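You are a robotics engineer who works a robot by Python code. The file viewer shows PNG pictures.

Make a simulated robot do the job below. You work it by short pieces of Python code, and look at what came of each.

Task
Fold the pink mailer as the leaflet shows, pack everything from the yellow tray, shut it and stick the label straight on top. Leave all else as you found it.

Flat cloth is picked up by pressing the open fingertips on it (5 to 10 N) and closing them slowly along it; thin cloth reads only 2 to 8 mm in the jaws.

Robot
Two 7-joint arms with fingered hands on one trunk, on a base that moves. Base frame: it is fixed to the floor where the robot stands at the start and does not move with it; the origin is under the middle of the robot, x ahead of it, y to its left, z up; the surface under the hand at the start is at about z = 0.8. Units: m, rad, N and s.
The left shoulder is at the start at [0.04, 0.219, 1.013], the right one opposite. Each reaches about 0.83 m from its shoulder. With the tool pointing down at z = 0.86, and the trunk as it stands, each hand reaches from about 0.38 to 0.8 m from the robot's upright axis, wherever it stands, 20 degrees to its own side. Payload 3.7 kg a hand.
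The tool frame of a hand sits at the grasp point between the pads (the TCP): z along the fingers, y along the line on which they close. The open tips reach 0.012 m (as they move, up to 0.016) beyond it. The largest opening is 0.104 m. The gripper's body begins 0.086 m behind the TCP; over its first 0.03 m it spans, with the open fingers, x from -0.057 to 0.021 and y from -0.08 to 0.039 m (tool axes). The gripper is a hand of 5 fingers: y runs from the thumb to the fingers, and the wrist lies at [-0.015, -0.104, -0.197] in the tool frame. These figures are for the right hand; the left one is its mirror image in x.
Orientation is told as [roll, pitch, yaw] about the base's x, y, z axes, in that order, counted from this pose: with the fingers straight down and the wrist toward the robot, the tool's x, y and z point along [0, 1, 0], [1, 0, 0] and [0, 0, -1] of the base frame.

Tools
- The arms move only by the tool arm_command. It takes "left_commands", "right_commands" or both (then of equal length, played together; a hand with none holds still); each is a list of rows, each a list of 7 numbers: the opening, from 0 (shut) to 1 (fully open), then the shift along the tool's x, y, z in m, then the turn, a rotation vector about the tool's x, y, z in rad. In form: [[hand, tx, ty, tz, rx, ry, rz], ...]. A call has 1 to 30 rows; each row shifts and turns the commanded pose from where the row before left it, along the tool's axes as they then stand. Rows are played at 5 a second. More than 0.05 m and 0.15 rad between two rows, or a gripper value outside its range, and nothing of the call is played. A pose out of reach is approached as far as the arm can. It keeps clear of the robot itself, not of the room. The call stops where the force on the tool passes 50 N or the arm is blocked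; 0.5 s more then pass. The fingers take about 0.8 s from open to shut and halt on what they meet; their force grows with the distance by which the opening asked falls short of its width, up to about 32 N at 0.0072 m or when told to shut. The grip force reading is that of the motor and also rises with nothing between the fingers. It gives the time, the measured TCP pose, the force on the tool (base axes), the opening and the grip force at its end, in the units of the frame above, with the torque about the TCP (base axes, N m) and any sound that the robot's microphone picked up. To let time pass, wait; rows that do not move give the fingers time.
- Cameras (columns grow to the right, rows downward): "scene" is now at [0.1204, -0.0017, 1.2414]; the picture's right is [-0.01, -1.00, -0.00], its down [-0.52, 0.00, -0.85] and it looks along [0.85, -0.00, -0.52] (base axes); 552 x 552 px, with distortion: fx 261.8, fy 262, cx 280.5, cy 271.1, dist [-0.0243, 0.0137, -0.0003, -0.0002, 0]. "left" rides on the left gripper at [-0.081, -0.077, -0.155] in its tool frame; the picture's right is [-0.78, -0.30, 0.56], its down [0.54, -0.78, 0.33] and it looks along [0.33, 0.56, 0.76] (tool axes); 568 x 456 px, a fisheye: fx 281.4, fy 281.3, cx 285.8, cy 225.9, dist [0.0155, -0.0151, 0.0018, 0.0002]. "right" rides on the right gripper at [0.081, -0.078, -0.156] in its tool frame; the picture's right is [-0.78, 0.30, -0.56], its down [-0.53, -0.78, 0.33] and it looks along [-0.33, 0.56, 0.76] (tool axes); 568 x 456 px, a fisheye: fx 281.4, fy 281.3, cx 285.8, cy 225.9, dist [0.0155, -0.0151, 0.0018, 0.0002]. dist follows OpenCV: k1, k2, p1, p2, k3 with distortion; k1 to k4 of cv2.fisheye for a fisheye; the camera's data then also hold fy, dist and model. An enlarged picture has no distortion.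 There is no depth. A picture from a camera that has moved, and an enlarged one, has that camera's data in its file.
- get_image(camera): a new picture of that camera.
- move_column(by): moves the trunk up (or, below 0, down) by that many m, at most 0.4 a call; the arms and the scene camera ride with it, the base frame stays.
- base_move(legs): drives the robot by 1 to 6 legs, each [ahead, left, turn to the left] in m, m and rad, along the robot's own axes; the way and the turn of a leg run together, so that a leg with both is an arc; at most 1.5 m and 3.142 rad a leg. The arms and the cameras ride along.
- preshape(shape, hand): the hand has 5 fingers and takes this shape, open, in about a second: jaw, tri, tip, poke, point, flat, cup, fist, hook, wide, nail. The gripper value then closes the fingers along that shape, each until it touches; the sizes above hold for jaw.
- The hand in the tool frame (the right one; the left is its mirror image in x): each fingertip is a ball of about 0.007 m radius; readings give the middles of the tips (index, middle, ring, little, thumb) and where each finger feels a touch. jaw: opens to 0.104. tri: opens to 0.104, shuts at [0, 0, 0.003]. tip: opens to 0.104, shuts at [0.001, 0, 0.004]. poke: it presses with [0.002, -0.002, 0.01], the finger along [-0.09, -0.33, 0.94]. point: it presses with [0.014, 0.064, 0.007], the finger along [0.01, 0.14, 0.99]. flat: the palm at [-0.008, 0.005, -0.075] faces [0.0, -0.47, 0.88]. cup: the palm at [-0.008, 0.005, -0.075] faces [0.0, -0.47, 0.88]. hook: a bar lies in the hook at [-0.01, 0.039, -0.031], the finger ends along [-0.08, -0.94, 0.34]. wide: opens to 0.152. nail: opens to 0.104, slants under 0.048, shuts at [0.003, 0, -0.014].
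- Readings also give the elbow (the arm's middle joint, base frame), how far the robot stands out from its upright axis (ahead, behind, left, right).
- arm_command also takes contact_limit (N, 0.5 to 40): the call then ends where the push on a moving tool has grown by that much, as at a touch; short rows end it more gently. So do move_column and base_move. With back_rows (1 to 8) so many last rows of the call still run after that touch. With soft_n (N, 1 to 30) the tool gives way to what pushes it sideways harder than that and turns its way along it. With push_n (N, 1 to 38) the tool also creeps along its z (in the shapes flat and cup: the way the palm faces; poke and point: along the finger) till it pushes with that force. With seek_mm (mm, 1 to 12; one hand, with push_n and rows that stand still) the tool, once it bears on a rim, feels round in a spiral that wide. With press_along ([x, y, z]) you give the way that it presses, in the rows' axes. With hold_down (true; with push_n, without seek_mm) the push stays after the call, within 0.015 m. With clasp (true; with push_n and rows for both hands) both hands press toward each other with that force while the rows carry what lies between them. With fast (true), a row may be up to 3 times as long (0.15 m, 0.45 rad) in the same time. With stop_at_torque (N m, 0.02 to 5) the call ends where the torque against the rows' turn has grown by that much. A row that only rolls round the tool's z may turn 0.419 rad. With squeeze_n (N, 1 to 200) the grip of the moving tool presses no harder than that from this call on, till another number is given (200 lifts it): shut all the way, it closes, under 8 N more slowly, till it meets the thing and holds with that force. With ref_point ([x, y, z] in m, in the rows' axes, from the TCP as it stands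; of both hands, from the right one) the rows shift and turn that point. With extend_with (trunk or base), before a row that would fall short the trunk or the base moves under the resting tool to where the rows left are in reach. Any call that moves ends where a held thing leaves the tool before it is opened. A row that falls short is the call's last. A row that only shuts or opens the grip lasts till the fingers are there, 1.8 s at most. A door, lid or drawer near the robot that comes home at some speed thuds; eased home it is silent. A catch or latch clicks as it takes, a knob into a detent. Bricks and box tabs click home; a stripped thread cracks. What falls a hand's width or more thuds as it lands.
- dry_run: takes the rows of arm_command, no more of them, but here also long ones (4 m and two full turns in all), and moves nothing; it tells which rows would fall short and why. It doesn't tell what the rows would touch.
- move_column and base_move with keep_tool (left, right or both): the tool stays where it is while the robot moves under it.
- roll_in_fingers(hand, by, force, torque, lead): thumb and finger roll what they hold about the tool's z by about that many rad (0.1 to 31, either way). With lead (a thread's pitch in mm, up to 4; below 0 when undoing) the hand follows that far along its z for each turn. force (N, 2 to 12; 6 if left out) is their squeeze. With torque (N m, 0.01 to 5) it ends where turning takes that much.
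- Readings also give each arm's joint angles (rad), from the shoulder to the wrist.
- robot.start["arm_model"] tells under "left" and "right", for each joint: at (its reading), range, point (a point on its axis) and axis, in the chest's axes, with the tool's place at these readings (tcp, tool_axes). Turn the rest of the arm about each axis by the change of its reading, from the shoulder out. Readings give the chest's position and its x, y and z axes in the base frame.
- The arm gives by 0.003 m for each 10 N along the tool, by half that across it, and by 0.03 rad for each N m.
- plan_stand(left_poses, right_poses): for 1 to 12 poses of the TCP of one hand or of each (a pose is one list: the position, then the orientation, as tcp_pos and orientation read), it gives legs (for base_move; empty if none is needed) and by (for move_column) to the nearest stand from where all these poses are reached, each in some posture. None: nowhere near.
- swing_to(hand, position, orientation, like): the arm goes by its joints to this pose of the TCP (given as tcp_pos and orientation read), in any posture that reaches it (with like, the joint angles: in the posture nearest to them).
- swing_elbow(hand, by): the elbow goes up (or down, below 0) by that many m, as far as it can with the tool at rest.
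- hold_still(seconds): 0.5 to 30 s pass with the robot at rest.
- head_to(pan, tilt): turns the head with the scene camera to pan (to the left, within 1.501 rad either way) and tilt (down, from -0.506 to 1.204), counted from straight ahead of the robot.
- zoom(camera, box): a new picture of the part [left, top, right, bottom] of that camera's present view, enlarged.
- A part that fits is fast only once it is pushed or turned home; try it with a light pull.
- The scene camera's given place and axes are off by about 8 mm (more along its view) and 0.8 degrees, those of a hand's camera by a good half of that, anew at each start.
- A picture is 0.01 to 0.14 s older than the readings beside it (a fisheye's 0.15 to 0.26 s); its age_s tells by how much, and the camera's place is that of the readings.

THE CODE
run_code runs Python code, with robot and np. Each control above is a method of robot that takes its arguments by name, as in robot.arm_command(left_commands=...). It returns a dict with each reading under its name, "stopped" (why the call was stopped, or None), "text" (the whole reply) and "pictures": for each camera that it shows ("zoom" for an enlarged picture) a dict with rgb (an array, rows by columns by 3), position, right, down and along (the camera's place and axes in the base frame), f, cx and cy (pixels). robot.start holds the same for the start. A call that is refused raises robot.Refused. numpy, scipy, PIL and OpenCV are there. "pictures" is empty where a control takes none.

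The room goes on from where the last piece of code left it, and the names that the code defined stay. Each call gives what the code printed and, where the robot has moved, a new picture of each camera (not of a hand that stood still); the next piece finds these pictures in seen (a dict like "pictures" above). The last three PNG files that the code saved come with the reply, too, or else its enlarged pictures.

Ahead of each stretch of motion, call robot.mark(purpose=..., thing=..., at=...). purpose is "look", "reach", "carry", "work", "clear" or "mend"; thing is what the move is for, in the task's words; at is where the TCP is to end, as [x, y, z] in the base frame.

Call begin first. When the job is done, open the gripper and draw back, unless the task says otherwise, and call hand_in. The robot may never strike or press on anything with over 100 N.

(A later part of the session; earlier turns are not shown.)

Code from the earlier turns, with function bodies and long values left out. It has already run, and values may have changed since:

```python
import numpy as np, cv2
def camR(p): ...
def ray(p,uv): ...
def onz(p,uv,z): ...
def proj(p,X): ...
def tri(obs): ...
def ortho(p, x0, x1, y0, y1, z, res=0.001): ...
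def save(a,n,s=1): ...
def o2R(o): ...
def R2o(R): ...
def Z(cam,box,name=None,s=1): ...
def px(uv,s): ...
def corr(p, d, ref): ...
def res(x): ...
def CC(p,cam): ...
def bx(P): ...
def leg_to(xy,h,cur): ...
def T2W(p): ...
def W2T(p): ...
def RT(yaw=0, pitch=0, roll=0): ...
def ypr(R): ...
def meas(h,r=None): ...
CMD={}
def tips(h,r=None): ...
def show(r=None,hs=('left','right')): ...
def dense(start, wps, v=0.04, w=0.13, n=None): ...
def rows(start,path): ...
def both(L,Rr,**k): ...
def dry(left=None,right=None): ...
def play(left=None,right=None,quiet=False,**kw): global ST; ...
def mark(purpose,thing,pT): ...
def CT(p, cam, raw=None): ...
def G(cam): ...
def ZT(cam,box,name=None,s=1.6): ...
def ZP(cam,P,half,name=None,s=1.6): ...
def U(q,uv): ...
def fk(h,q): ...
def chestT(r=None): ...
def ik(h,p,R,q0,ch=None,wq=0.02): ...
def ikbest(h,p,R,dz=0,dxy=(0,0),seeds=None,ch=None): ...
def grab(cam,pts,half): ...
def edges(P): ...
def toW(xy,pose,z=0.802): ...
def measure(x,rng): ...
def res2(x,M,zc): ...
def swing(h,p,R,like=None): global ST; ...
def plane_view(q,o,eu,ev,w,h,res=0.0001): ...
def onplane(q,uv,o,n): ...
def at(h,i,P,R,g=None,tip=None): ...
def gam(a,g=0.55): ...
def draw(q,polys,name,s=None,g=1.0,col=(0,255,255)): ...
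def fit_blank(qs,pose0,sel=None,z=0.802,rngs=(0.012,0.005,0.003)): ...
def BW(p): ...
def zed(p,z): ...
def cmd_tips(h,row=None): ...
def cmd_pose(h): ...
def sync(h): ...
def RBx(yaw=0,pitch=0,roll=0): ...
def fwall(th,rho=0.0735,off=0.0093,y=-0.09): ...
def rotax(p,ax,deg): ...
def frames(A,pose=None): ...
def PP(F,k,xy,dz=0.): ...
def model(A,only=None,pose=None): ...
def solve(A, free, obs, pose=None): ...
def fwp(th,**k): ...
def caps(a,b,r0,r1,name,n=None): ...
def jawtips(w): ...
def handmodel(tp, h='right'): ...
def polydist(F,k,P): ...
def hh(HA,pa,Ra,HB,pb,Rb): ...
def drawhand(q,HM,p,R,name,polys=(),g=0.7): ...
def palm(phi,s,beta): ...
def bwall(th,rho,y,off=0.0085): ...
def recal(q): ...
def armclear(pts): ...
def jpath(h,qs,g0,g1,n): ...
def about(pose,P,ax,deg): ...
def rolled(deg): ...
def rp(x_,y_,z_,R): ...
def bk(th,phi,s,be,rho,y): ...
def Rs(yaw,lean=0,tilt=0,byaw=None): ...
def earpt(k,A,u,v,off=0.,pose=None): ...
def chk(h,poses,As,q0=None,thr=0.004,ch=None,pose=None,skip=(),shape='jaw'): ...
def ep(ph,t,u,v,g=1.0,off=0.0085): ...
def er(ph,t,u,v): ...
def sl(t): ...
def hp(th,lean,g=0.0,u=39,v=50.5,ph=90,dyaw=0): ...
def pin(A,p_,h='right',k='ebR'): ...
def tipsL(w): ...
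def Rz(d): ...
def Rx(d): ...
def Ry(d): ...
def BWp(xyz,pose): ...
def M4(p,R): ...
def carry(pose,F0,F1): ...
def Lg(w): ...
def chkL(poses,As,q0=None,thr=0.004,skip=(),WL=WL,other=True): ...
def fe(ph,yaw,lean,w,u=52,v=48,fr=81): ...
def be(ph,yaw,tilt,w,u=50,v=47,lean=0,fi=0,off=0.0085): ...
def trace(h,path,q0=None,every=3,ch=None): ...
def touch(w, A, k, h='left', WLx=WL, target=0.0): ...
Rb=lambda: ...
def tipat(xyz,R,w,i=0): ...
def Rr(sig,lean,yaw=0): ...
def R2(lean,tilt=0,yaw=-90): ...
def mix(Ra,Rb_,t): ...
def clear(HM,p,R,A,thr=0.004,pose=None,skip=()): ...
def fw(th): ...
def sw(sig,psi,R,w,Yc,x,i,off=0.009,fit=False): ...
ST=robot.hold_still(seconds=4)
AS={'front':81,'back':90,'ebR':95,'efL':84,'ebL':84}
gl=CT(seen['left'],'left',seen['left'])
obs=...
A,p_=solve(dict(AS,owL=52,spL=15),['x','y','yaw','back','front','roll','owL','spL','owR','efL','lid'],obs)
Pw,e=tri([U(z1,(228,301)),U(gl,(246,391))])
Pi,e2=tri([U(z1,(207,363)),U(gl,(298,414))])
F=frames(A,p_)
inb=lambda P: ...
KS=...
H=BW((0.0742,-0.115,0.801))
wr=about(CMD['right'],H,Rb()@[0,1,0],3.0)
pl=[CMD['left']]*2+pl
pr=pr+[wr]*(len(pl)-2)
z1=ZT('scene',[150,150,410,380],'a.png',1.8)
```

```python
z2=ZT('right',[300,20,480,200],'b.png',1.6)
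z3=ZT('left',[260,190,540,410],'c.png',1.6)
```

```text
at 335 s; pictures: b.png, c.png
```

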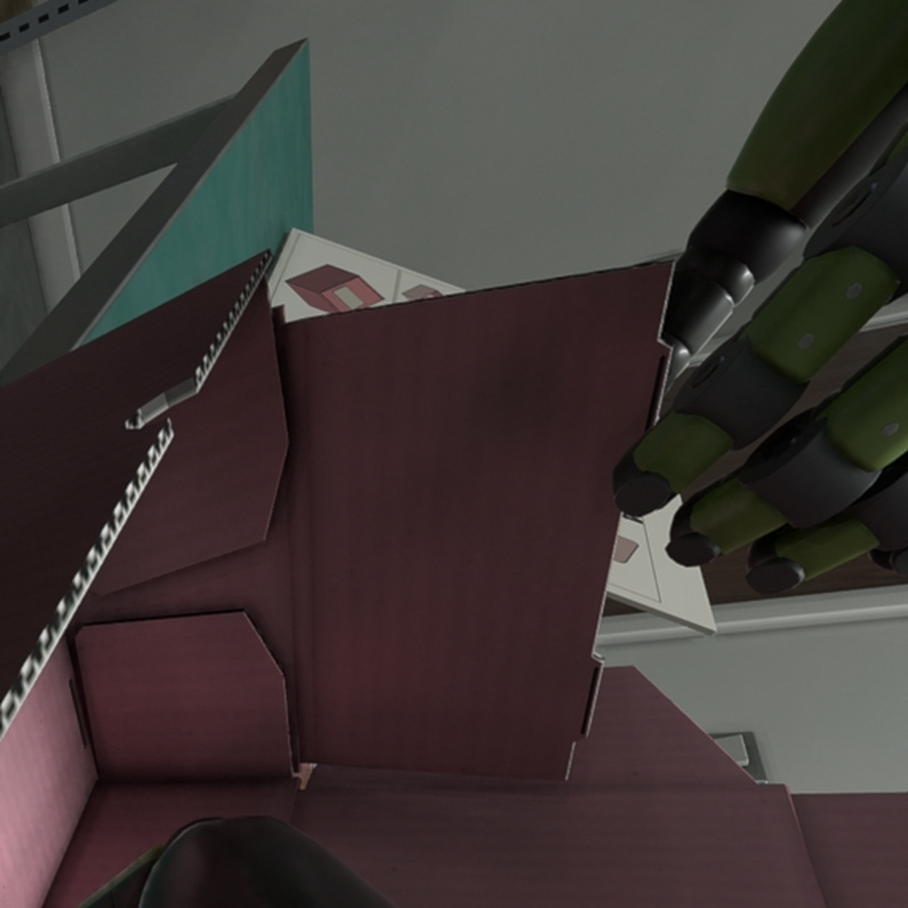

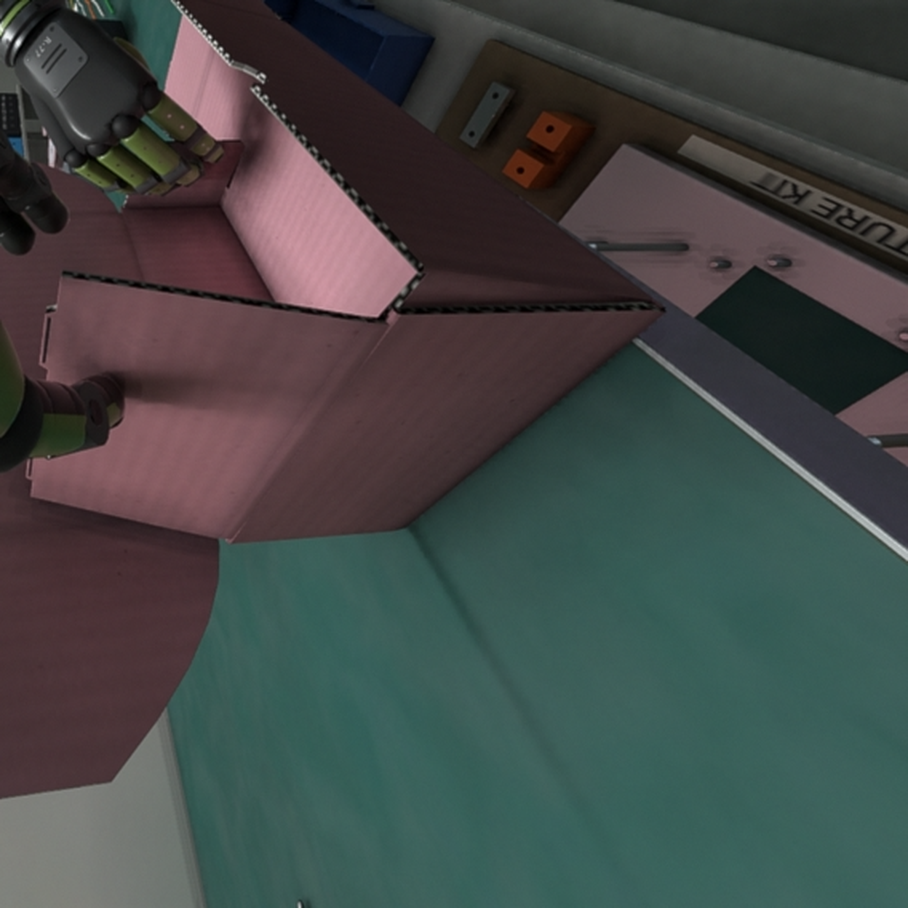

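```python
obs=[(z1,(792,319),'wR',(268.4,-180.5)),(z1,(229,299),'wL',(268.4,180.5)),(z1,(927,697),'iwR',(-69.9,-288.6)),(z1,(796,699),'owR',(-75.4,-201.5)),(z1,(304,617),'front',(-156.7,115.3)),(z1,(489,635),'front',(-146,0)),(z1,(359,536),'base',(53.7,111.5)),(z1,(354,566),'base',(23.6,111.5)),(z1,(319,675),'base',(-74.2,117.5)),
(z2,(673,261),'iwL',(-69.9,288.6)),(z2,(567,779),'iwL',(69.9,288.6)),(z3,(63,274),'iwL',(-69.9,288.6)),(z3,(31,497),'iwL',(69.9,288.6)),(z3,(400,312),'owL',(-75.4,201.5)),(z3,(231,542),'owL',(75.4,201.5)),(z3,(661,309),'owL',(-75.4,117.5)),(z3,(409,528),'owL',(75.4,117.5)),(z3,(421,270),'front',(-156.7,115.3)),(z3,(112,782),'wL',(219,180.5))]
A,p_=solve(dict(AS,owL=88,spL=20),['x','y','yaw','back','front','roll','owL','spL'],obs)
BL=p_.copy()
KS=[sw(91,45,R2(38,-17),0.036,266,-22,4),sw(91,68,R2(33,-12),0.024,255,-17,4),sw(91,88,R2(28,-3),0.013,245,-13,4),sw(91,100,R2(26,6),0.062,266,-15,0,0.0085),sw(90,128,R2(24,4),0.056,260,-13,0,0.0085),sw(90,155,R2(22,2),0.03,256,-11,0,0.0085),sw(90,176,R2(22,0),0.012,253,-10,0,0.0085)]
_=chkL([k[0] for k in KS],[k[1] for k in KS],thr=0.008)
pl=dense(CMD['left'],[k[0] for k in KS],v=0.009); print(dry(left=pl))
```

```text
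{'x': -178.4, 'y': 13.5, 'yaw': -3.5, 'back': 88.2, 'front': 80.3, 'roll': -0.3, 'owL': 89.4, 'spL': 15.8} res mm [1.4 1.2 1.4 0.5 1.5 0.6 0.9 0.4 1.4 1.7 1.1 1.5 0.6 1.5 2.2 1.4 2.8 0.3
 2.1]
[-203.   69.  946.] q [ 1.45  0.83 -1.64  1.76 -1.07  0.43  1.68] e0 elb [-466.  453. 1122.] ['iwL:thumb3 0(-22,266,-9)'] [] middle2-palm 90
[-196.   67.  921.] q [ 1.52  0.76 -1.75  1.7  -1.15  0.43  1.85] e0 elb [-450.  437. 1135.] ['iwL:index3 -4(-26,292,2)'] [] middle2-ring1 80
[-189.   74.  902.] q [ 1.64  0.67 -1.91  1.66 -1.3   0.47  2.14] e0 elb [-432.  415. 1162.] ['iwL:index3 -2(-19,273,-6)'] [] middle1-ring1 75
[-186.  104.  896.] q [ 1.73  0.65 -2.01  1.66 -1.43  0.54  2.33] e0 elb [-430.  409. 1185.] ['iwL:index3 0(-15,266,-9)'] [] middle1-ring1 83
[-182.  114.  870.] q [ 1.63  0.67 -1.95  1.59 -1.32  0.55  2.15] e0 elb [-432.  414. 1160.] ['efL:thumb3 6(-133,191,-14)', 'iwL:index3 0(-13,260,-9)'] [] middle1-middle1 92
[-179.  119.  852.] q [ 1.55  0.67 -1.89  1.52 -1.22  0.58  2.01] e0 elb [-432.  415. 1139.] ['efL:thumb3 -1(-113,191,-6)', 'ebL:thumb3 6(121,199,-5)', 'owL:thumb3 2(-6,167,-11)', 'iwL:index3 0(-11,256,-9)'] [] middle1-middle1 103
[-177.  126.  846.] q [ 1.5   0.7  -1.84  1.49 -1.16  0.6   1.9 ] e0 elb [-438.  421. 1127.] ['efL:thumb3 -1(-106,191,-4)', 'ebL:thumb3 3(114,197,-3)', 'owL:thumb3 0(-5,160,-10)', 'iwL:index3 0(-10,253,-9)'] [] middle2-middle1 117
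every row is in reach
left fingertips at the last pose, as now bent (base frame): [[0.497, 0.042, 0.84], [0.511, 0.036, 0.846], [0.523, 0.031, 0.856], [0.531, 0.025, 0.873], [0.527, 0.103, 0.843]]
at 335 s; pictures: scene
```

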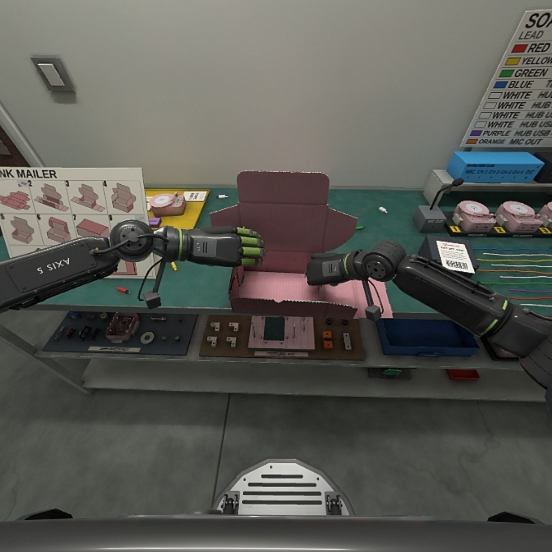

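```python
KS=[sw(91,45,R2(38,-17),0.042,266,-22,4),sw(91,68,R2(33,-15),0.04,256,-17,4),sw(91,88,R2(29,-12),0.034,247,-14,4),sw(91,90,R2(27,-2),0.013,245,-13,4),sw(91,100,R2(26,7),0.062,267,-15,0,0.0085)]
_=chkL([k[0] for k in KS],[k[1] for k in KS],thr=0.008)
pl=dense(CMD['left'],[k[0] for k in KS[:4]],v=0.009)+[KS[3][0]]+dense(KS[3][0],[KS[4][0]],v=0.007)
mark('work','left inner wall of the pink mailer',KS[-1][0][0])
r=play(left=pl); show(hs=['right'])
z2=ZT('right',[280,20,460,200],'b.png',1.6)
z3=ZT('left',[220,170,500,420],'c.png',1.6)
```

```text
[-204.   66.  946.] q [ 1.46  0.83 -1.65  1.77 -1.08  0.42  1.69] e0 elb [-465.  452. 1123.] ['iwL:thumb3 0(-22,266,-9)'] [] middle2-palm 86
[-198.   59.  924.] q [ 1.47  0.76 -1.69  1.69 -1.08  0.45  1.76] e0 elb [-450.  436. 1123.] ['iwL:thumb3 -0(-17,256,-9)'] [] middle2-ring1 71
[-193.   63.  906.] q [ 1.49  0.72 -1.73  1.63 -1.09  0.49  1.82] e0 elb [-442.  427. 1127.] ['iwL:thumb3 -0(-14,247,-9)'] [] middle2-ring1 69
[-189.   74.  900.] q [ 1.65  0.66 -1.91  1.65 -1.31  0.48  2.16] e0 elb [-430.  411. 1165.] ['iwL:index3 -2(-18,274,-7)'] [] middle1-ring1 73
[-186.  103.  896.] q [ 1.74  0.63 -2.01  1.67 -1.46  0.54  2.37] e0 elb [-429.  406. 1188.] ['iwL:index3 0(-15,267,-9)'] [] middle1-ring1 82
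t 337.8 stopped stopped in row 12 (left hand): the held thing left the tool; the commanded pose is now the measured one
left pos [-188.9   71.2  900.6] ypr [-94.3  -2.   26.8] F [-1.6 -0.2  2.5] Tq [0.01 0.01 0.03] w 0.0228 ff 0.1 elb [-433.  409. 1170.] q [1.672, 0.656, -1.941, 1.662, -1.285, 0.464, 2.161]
  | left_touch: [[-0.0101, 0.0206, 0.0119], -, -, -, [-0.0027, -0.0219, 0.0113]]
  | right_touch: [[0.0061, 0.0013, 0.0031], [-0.0116, -0.0026, 0.0025], [-0.0263, -0.0046, -0.0008], -, [-0.0002, -0.0028, 0.0031]]
  | left joints allow a turn about the tool's z of: [4.712, -0.175]
  | stopped in row 12 (left hand): the held thing left the tool; the commanded pose is now the measured one
t 337.8 stopped stopped in row 12 (left hand): the held thing left the tool; the commanded pose is now the measured one
right pos [-167.9  -89.5  839.1] ypr [ 89.5   1.9 -34.9] F [ 1.4 -0.6  1.7] Tq [ 0.   -0.03 -0.02] w 0.0 ff 27.8 elb [-476. -398. 1014.] q [0.972, 0.695, -1.162, 1.655, 1.162, -0.773, -0.939]
  | left_touch: [[-0.0101, 0.0206, 0.0119], -, -, -, [-0.0027, -0.0219, 0.0113]]
  | right_touch: [[0.0061, 0.0013, 0.0031], [-0.0116, -0.0026, 0.0025], [-0.0263, -0.0046, -0.0008], -, [-0.0002, -0.0028, 0.0031]]
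  | left joints allow a turn about the tool's z of: [4.712, -0.175]
  | stopped in row 12 (left hand): the held thing left the tool; the commanded pose is now the measured one
at 338 s; pictures: scene, left, b.png, c.png
```

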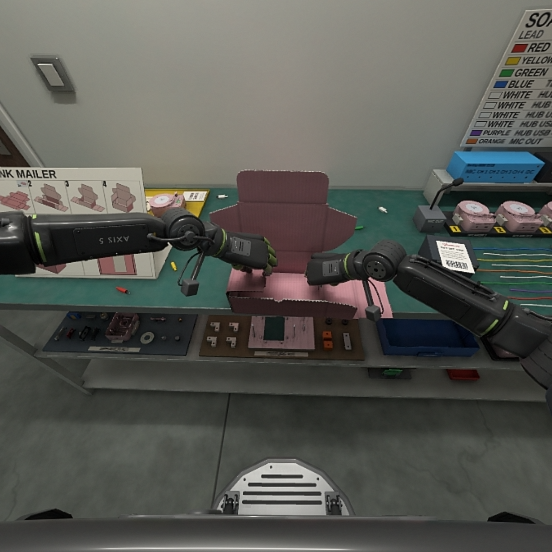

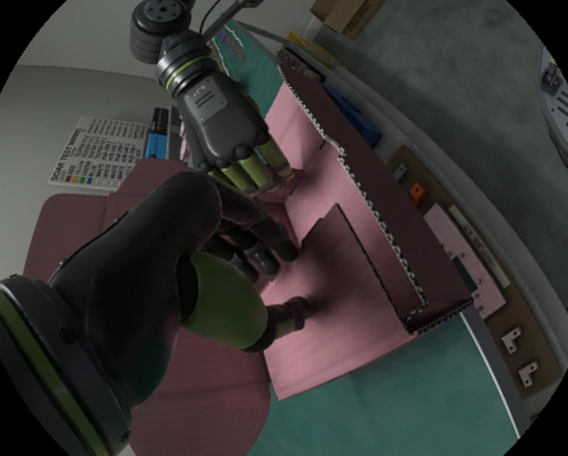

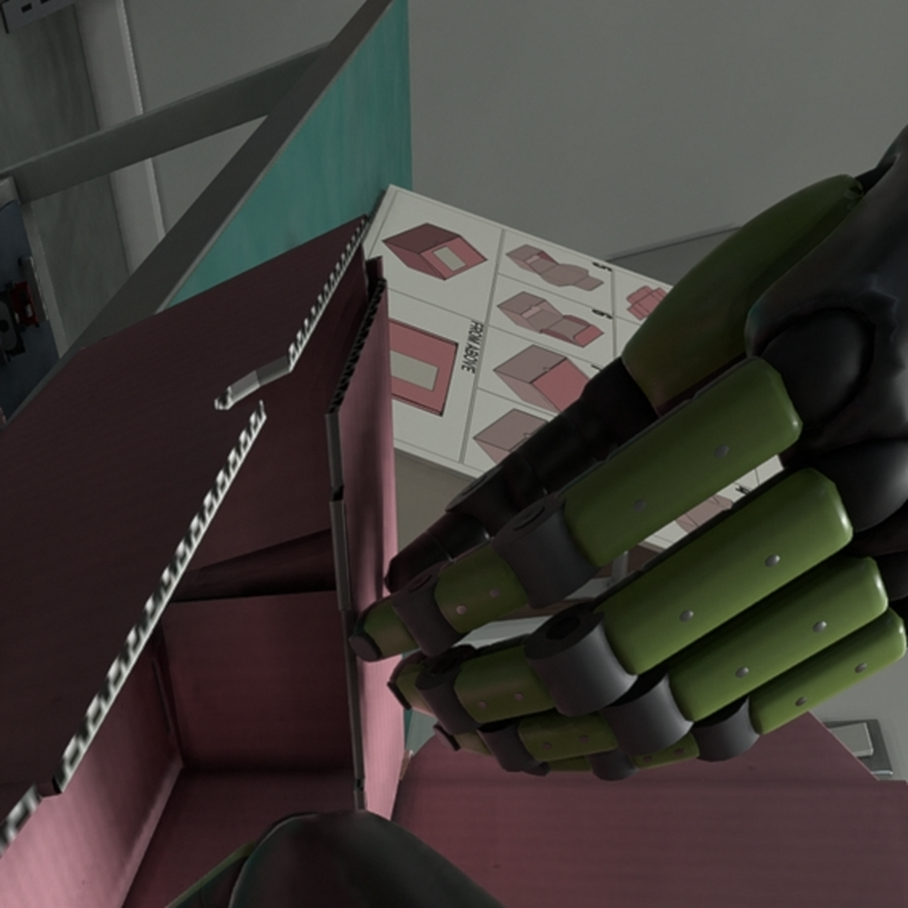

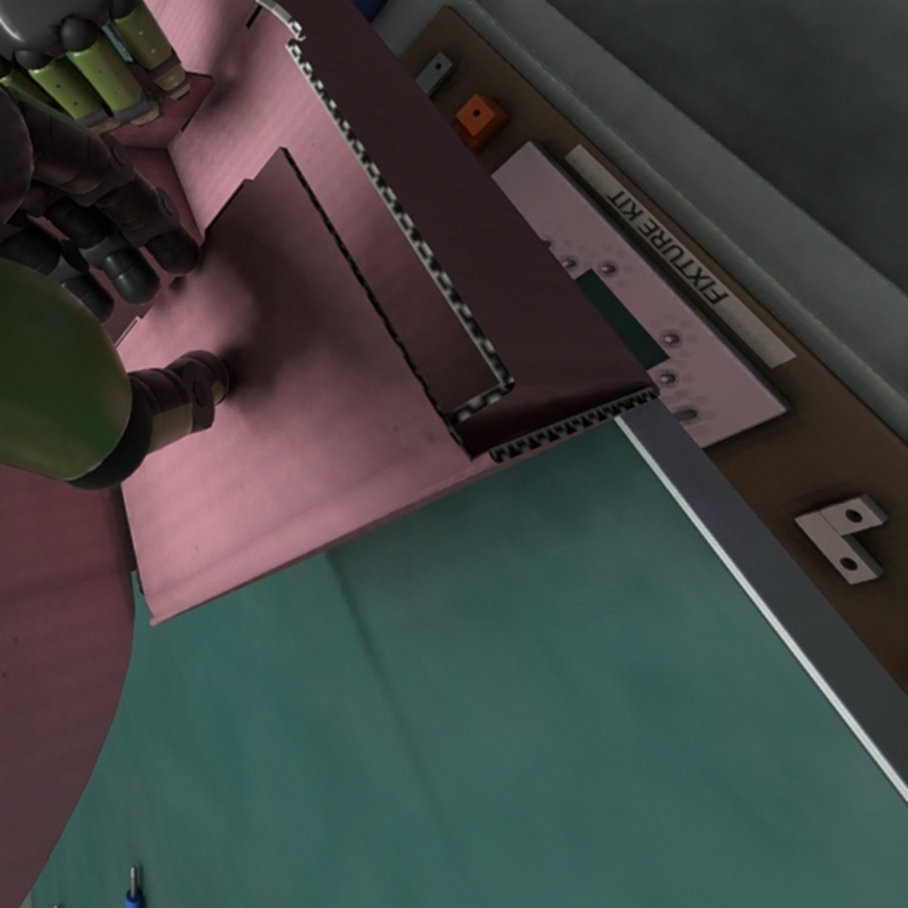

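```python
z1=ZT('scene',[150,150,410,380],'a.png',1.8)
obs=[(z2,(330,415),'iwL',(-69.9,288.6)),(z3,(283,149),'iwL',(-69.9,288.6)),(z3,(495,457),'owL',(-75.4,201.5)),(z3,(152,623),'owL',(75.4,201.5)),(z3,(656,392),'owL',(-75.4,117.5)),(z3,(511,384),'front',(-156.7,115.3)),(z2,(364,219),'front',(-156.7,115.3)),(z3,(473,457),'iwL',(-69.9,207.8)),(z2,(381,282),'iwL',(-69.9,207.8)),(z2,(374,260),'owL',(-75.4,201.5)),(z2,(222,404),'front',(-146,0)),(z3,(170,148),'base',(74.2,-115.3))]
A,p_=solve(dict(AS,owL=85,spL=45,iwL=45),['x','y','yaw','front','owL','spL','iwL'],obs)
F=frames(A,p_); print(((tips('left')-F['iwL'][:3,3])@F['iwL'][:3,:3]*1000).round(), ST['left_fingertips'],CMD['left'][2])
draw(z1,model(A,pose=p_),'a.png'); draw(z3,model(A,pose=p_),'c.png',g=0.7)
```

```text
{'x': -179.1, 'y': 12.3, 'yaw': -3.6, 'front': 81.6, 'owL': 84.2, 'spL': 113.8, 'iwL': -19.9} res mm [2.9 1.1 2.1 1.7 1.1 0.7 0.9 3.4 2.1 2.4 1.1 0.7]
[[-17. 290. -10.]
 [ -3. 289. -18.]
 [ 10. 290. -29.]
 [ 19. 292. -46.]
 [-11. 252. -13.]] [[-0.0057, 0.0201, 0.0043], [0.0107, 0.0187, 0.0034], [0.0269, 0.0194, -0.0005], [0.0427, 0.0211, -0.0119], [0.0008, -0.0187, 0.0035]] 0.40789473684210525
at 338 s; pictures: a.png, c.png
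```

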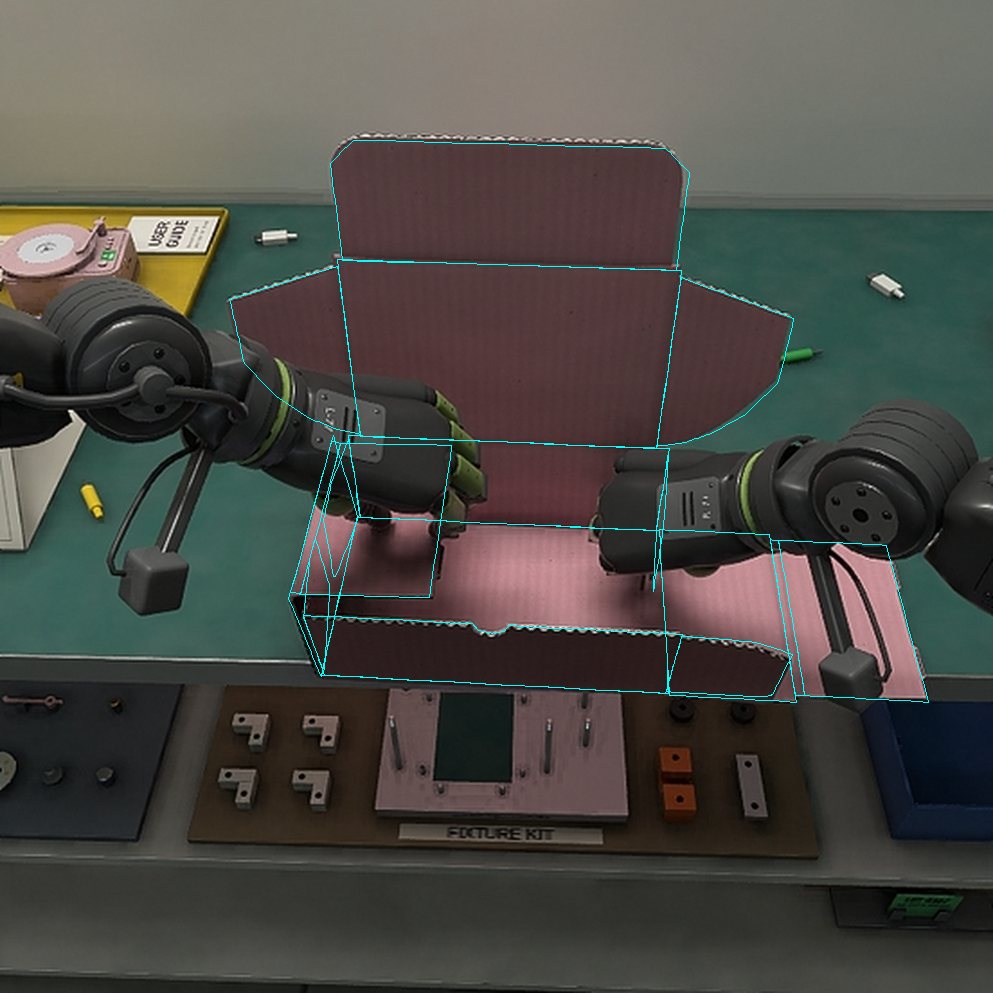

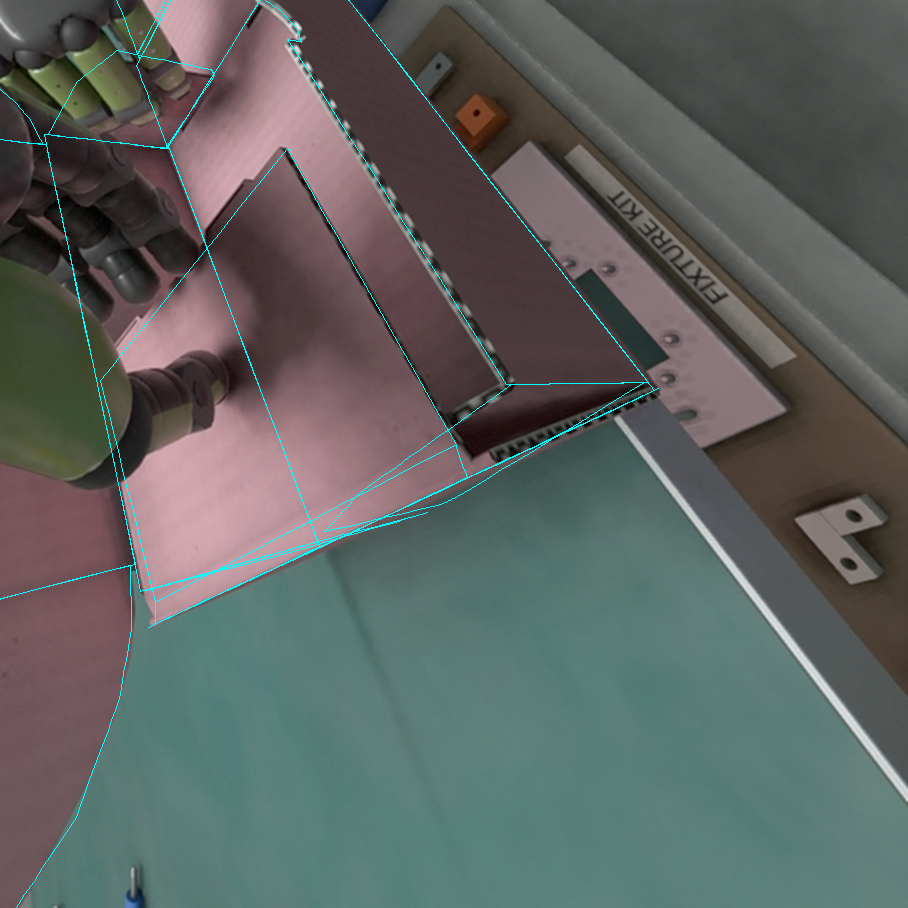

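```python
obs[7]=(z3,(473,457),'spL',(-69.9,201.5)); obs[8]=(z2,(381,282),'spL',(-69.9,201.5))
A,p_=solve(dict(AS,owL=85,spL=90,iwL=3),['x','y','yaw','front','owL','spL'],obs)
BL=p_.copy(); F=frames(A,p_); print(((tips('left')-F['iwL'][:3,3])@F['iwL'][:3,:3]*1000).round())
def sw(sig,psi,R,w,Yc,x,i,off=0.009,fit=False):
    sp=min(psi-3,95); A=dict(AS,owL=sig,spL=sp,iwL=psi-sp); P=[PP(frames(A),'iwL',(x,Yc),-off)-R@tipsL(w)[i],R,Lg(w)]
    return (touch(P,A,'iwL') if fit else P),A
CMD['left'][2]=Lg(0.026)
KS=[sw(86,99,R2(26,8),0.03,277,-16,0,0.0085),sw(87,106,R2(25,10),0.075,272,-15,0,0.0085),sw(88,122,R2(24,6),0.078,268,-14,0,0.0085),sw(89,138,R2(23,4),0.052,264,-13,0,0.0085)]
_=chkL([k[0] for k in KS],[k[1] for k in KS],thr=0.008); print(CMD['left'][0])
pl=dense(CMD['left'],[k[0] for k in KS],v=0.007)
r=play(left=pl); show(hs=['right'])
z2=ZT('right',[280,20,460,200],'b.png',1.6)
z3=ZT('left',[200,170,480,420],'c.png',1.6)
```

```text
{'x': -179.0, 'y': 12.4, 'yaw': -3.4, 'front': 81.7, 'owL': 85.2, 'spL': 91.8} res mm [2.2 1.6 1.7 1.5 1.4 0.7 1.  2.9 0.8 2.3 1.1 1.2]
[[-17. 288. -10.]
 [ -3. 287. -18.]
 [ 10. 287. -29.]
 [ 19. 288. -46.]
 [-11. 249. -12.]]
[-188.   82.  896.] q [ 1.78  0.57 -2.06  1.67 -1.51  0.52  2.48] e0 elb [-419.  386. 1198.] ['iwL:index3 -0(-16,277,-8)'] [] middle1-middle1 68
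[-188.  107.  891.] q [ 1.78  0.61 -2.07  1.67 -1.48  0.56  2.43] e0 elb [-426.  397. 1197.] ['iwL:index3 0(-15,272,-9)'] [] middle1-middle1 81
[-185.  116.  872.] q [ 1.68  0.66 -2.    1.62 -1.37  0.54  2.23] e0 elb [-431.  411. 1170.] ['iwL:index3 0(-14,268,-9)'] [] middle1-middle1 89
[-183.  114.  857.] q [ 1.61  0.66 -1.96  1.57 -1.3   0.54  2.13] e0 elb [-430.  410. 1153.] ['efL:thumb3 4(-119,189,-12)', 'owL:thumb3 8(-10,174,-17)', 'iwL:index3 0(-13,264,-9)'] [] middle1-middle1 92
[-0.19013245  0.07230342  0.90042802]
t 340.6 stopped None
left pos [-182.5  115.3  856. ] ypr [-91.8   3.9  22.9] F [0.4 4.2 2. ] Tq [-0.    0.01 -0.01] w 0.0489 ff 9.1 elb [-430.  409. 1159.] q [1.637, 0.651, -1.997, 1.573, -1.276, 0.52, 2.122]
  | left_touch: [[-0.0076, 0.0314, 0.0073], -, -, -, [-0.001, -0.0209, 0.0018]]
  | right_touch: [[0.0068, 0.0002, 0.0031], [-0.0117, -0.0019, 0.0034], [-0.0267, -0.0049, 0.0], -, [-0.0014, -0.0029, 0.0029]]
  | left joints allow a turn about the tool's z of: [4.712, -0.175]
t 340.6 stopped None
right pos [-169.3  -88.1  840.3] ypr [ 89.5   1.9 -34.9] F [ 0.6 -1.4  2.4] Tq [ 0.   -0.07 -0.08] w 0.0 ff 27.9 elb [-476. -398. 1014.] q [0.972, 0.695, -1.162, 1.656, 1.161, -0.771, -0.937]
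  | left_touch: [[-0.0076, 0.0314, 0.0073], -, -, -, [-0.001, -0.0209, 0.0018]]
  | right_touch: [[0.0068, 0.0002, 0.0031], [-0.0117, -0.0019, 0.0034], [-0.0267, -0.0049, 0.0], -, [-0.0014, -0.0029, 0.0029]]
  | left joints allow a turn about the tool's z of: [4.712, -0.175]
at 341 s; pictures: scene, left, b.png, c.png
```

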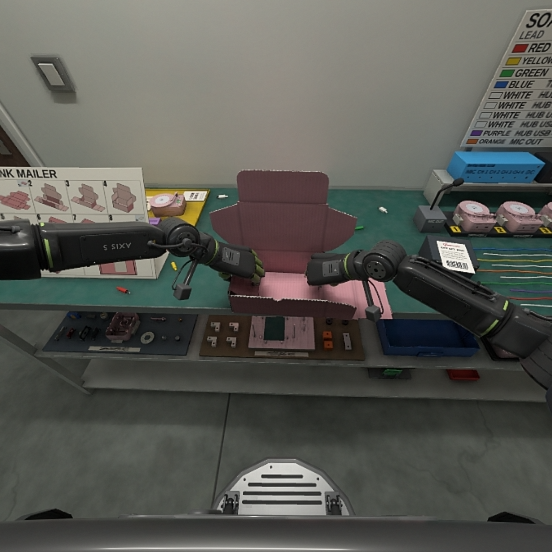

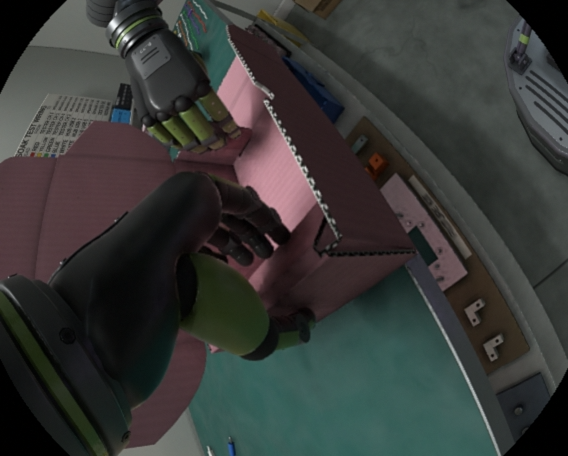

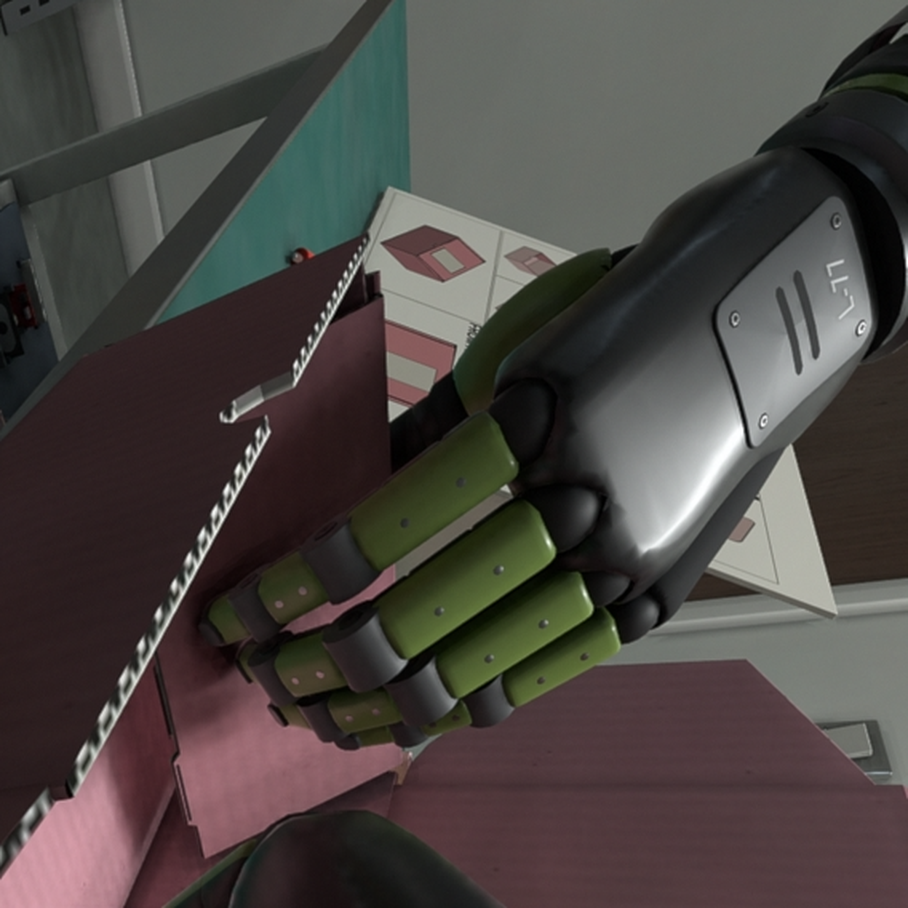

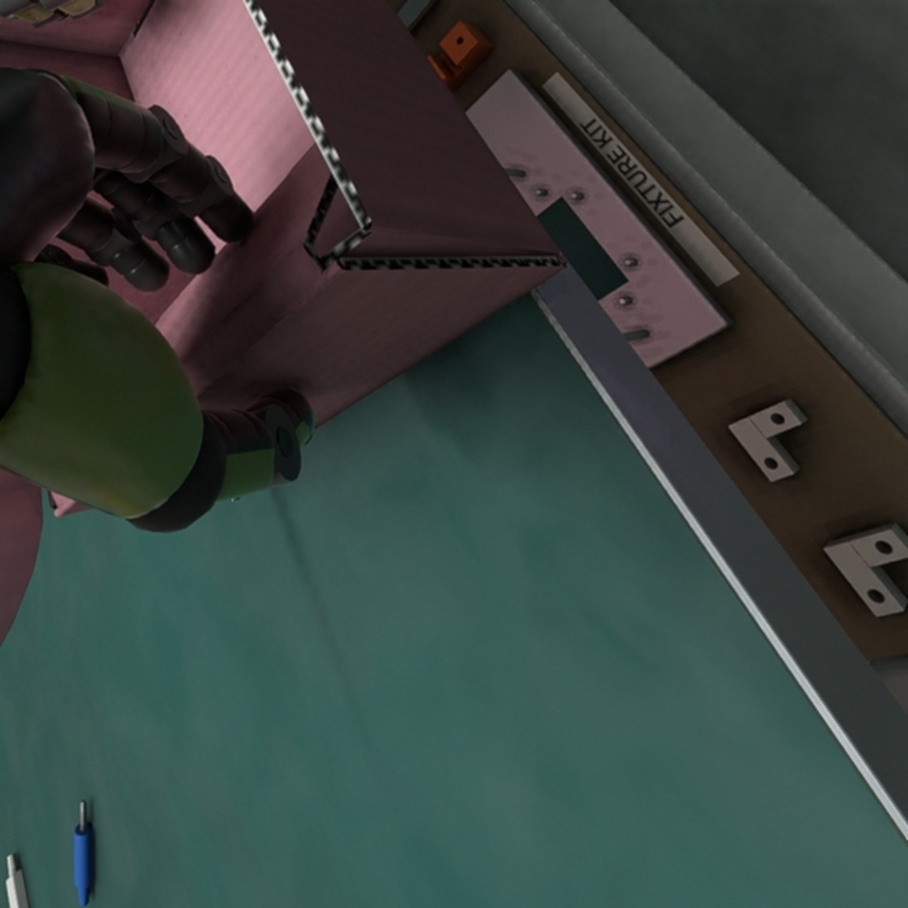

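```python
z1=ZT('scene',[150,150,410,380],'a.png',1.8)
obs=[(z2,(204,857),'iwL',(69.9,288.6)),(z3,(340,263),'owL',(-75.4,201.5)),(z3,(57,517),'owL',(75.4,201.5)),(z3,(566,263),'owL',(-75.4,117.5)),(z3,(369,226),'front',(-156.7,115.3)),(z2,(367,237),'front',(-156.7,115.3)),(z3,(322,266),'spL',(-69.9,201.5)),(z3,(308,246),'spL',(-69.9,207.8)),(z2,(378,273),'owL',(-75.4,201.5)),(z2,(226,415),'front',(-146,0)),(z3,(121,57),'base',(74.2,-115.3))]
A,p_=solve(dict(AS,owL=88,spL=90,iwL=45),['x','y','yaw','front','owL','spL','iwL'],obs)
F=frames(A,p_); print(((tips('left')-F['iwL'][:3,3])@F['iwL'][:3,:3]*1000).round(),((tips('left')[4]-F['owL'][:3,3])@F['owL'][:3,:3]*1000).round())
draw(z1,model(A,pose=p_),'a.png'); draw(z2,model(A,pose=p_),'b.png',g=0.7)
```

```text
{'x': -179.6, 'y': 16.5, 'yaw': -3.9, 'front': 84.0, 'owL': 90.2, 'spL': 102.1, 'iwL': 33.2} res mm [0.2 1.2 1.8 1.3 1.  2.5 2.2 0.4 3.  1.1 1. ]
[[-13. 266.  -8.]
 [  2. 259. -12.]
 [ 17. 255. -19.]
 [ 26. 243. -32.]
 [ -9. 219.  29.]] [ -9. 172.  -7.]
at 341 s; pictures: a.png, b.png
```

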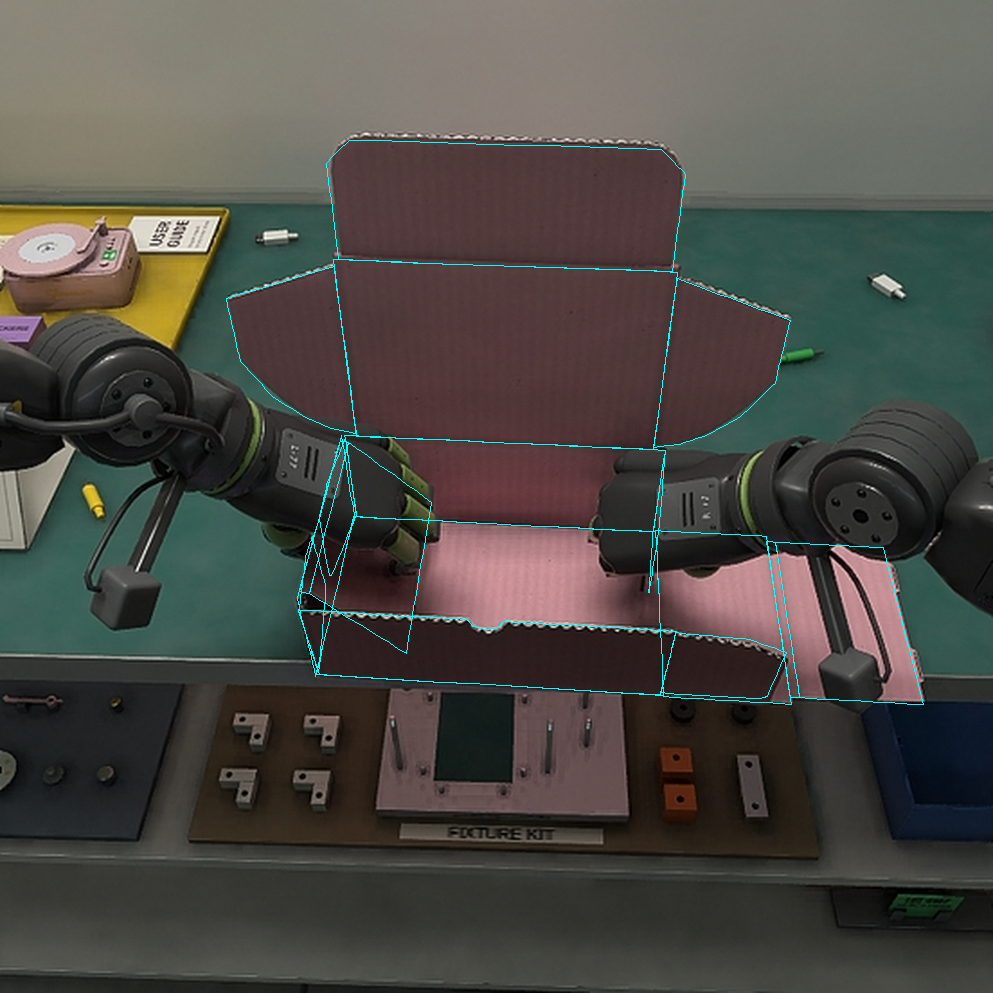

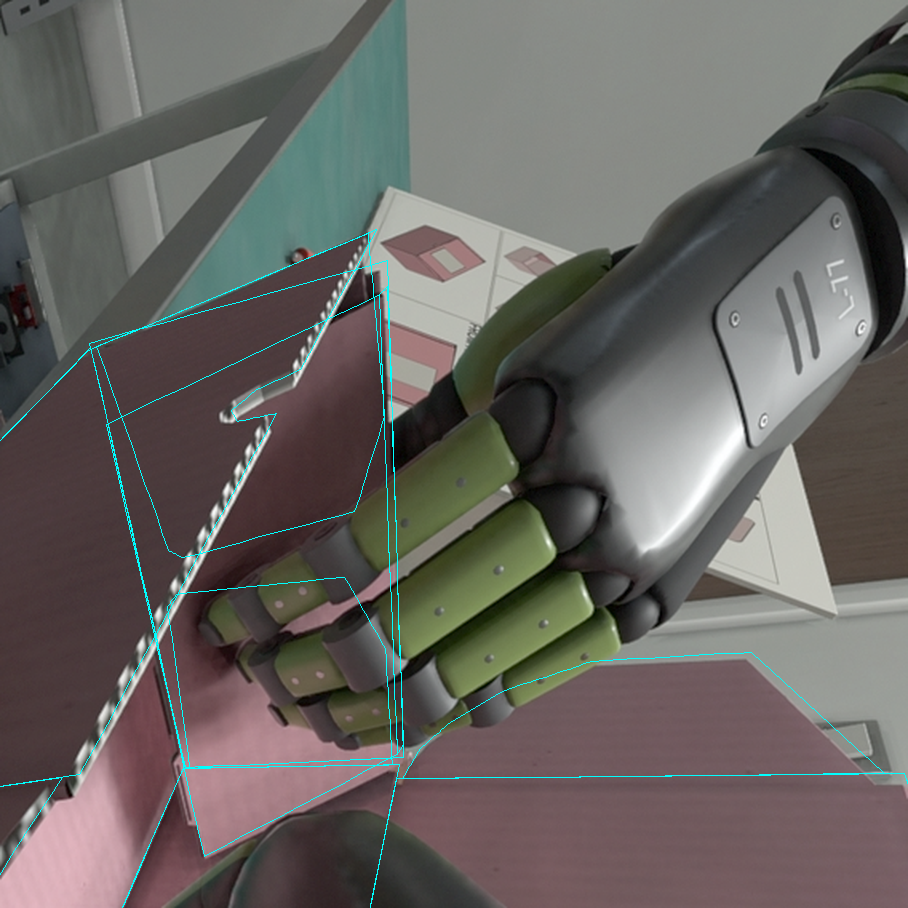

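```python
BL=p_.copy(); BL[1]=0.0154; BL[2]=np.radians(-3.7)
def thumbat(z,w,R,x=-9,wc=None): return [BW((x/1000,0.1175+0.0085,z))-R@tipsL(w)[4],R,Lg(w if wc is None else wc)]
KT=[thumbat(0.853,0.038,R2(23,3)),thumbat(0.849,0.024,R2(22,2)),thumbat(0.846,0.012,R2(22,0)),thumbat(0.845,0.007,R2(22,0),wc=0.0)]
print([np.round(k[0],4) for k in KT],CMD['left'][0])
pl=dense(CMD['left'],KT,v=0.003)+[KT[-1]]*4
mark('work','left inner wall of the pink mailer',KT[-1][0])
r=play(left=pl,squeeze_n=28); show(hs=['right'])
z2=ZT('right',[280,20,460,200],'b.png',1.6)
z3=ZT('left',[200,150,480,400],'c.png',1.6)
```

```text
[array([-0.1826,  0.1147,  0.854 ]), array([-0.1824,  0.1217,  0.8507]), array([-0.1823,  0.1278,  0.8483]), array([-0.1821,  0.1303,  0.8473])] [-0.18262814  0.11357005  0.85691992]
t 343.2 stopped None
left pos [-182.2  127.   851.4] ypr [-93.9   0.1  22.2] F [-1.  -1.3  7.3] Tq [ 0.04  0.06 -0.21] w 0.0156 ff 28.0 elb [-438.  423. 1138.] q [1.538, 0.716, -1.881, 1.524, -1.134, 0.578, 1.892]
  | left_mean force: [-0.64, -0.76, 7.29]
  | left_touch: [[-0.0052, 0.0093, 0.0026], [0.0115, 0.009, 0.002], [0.0266, 0.0089, 0.0002], [0.0433, 0.0089, -0.0127], [-0.0001, -0.0001, 0.0]]
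  | right_mean force: [0.51, -2.35, 2.86]
  | right_touch: [[0.0072, 0.0016, 0.0032], [-0.0105, -0.0033, 0.001], [-0.026, -0.0075, -0.0009], -, [-0.0013, -0.0044, 0.0023]]
  | left joints allow a turn about the tool's z of: [4.538, -0.175]
t 343.2 stopped None
right pos [-168.4  -90.   840. ] ypr [ 89.5   1.9 -34.9] F [ 0.5 -2.4  2.6] Tq [ 0.01 -0.05 -0.12] w 0.0 ff 27.8 elb [-476. -398. 1014.] q [0.972, 0.695, -1.162, 1.655, 1.161, -0.773, -0.937]
  | left_mean force: [-0.64, -0.76, 7.29]
  | left_touch: [[-0.0052, 0.0093, 0.0026], [0.0115, 0.009, 0.002], [0.0266, 0.0089, 0.0002], [0.0433, 0.0089, -0.0127], [-0.0001, -0.0001, 0.0]]
  | right_mean force: [0.51, -2.35, 2.86]
  | right_touch: [[0.0072, 0.0016, 0.0032], [-0.0105, -0.0033, 0.001], [-0.026, -0.0075, -0.0009], -, [-0.0013, -0.0044, 0.0023]]
  | left joints allow a turn about the tool's z of: [4.538, -0.175]
at 343 s; pictures: scene, left, b.png, c.png
```

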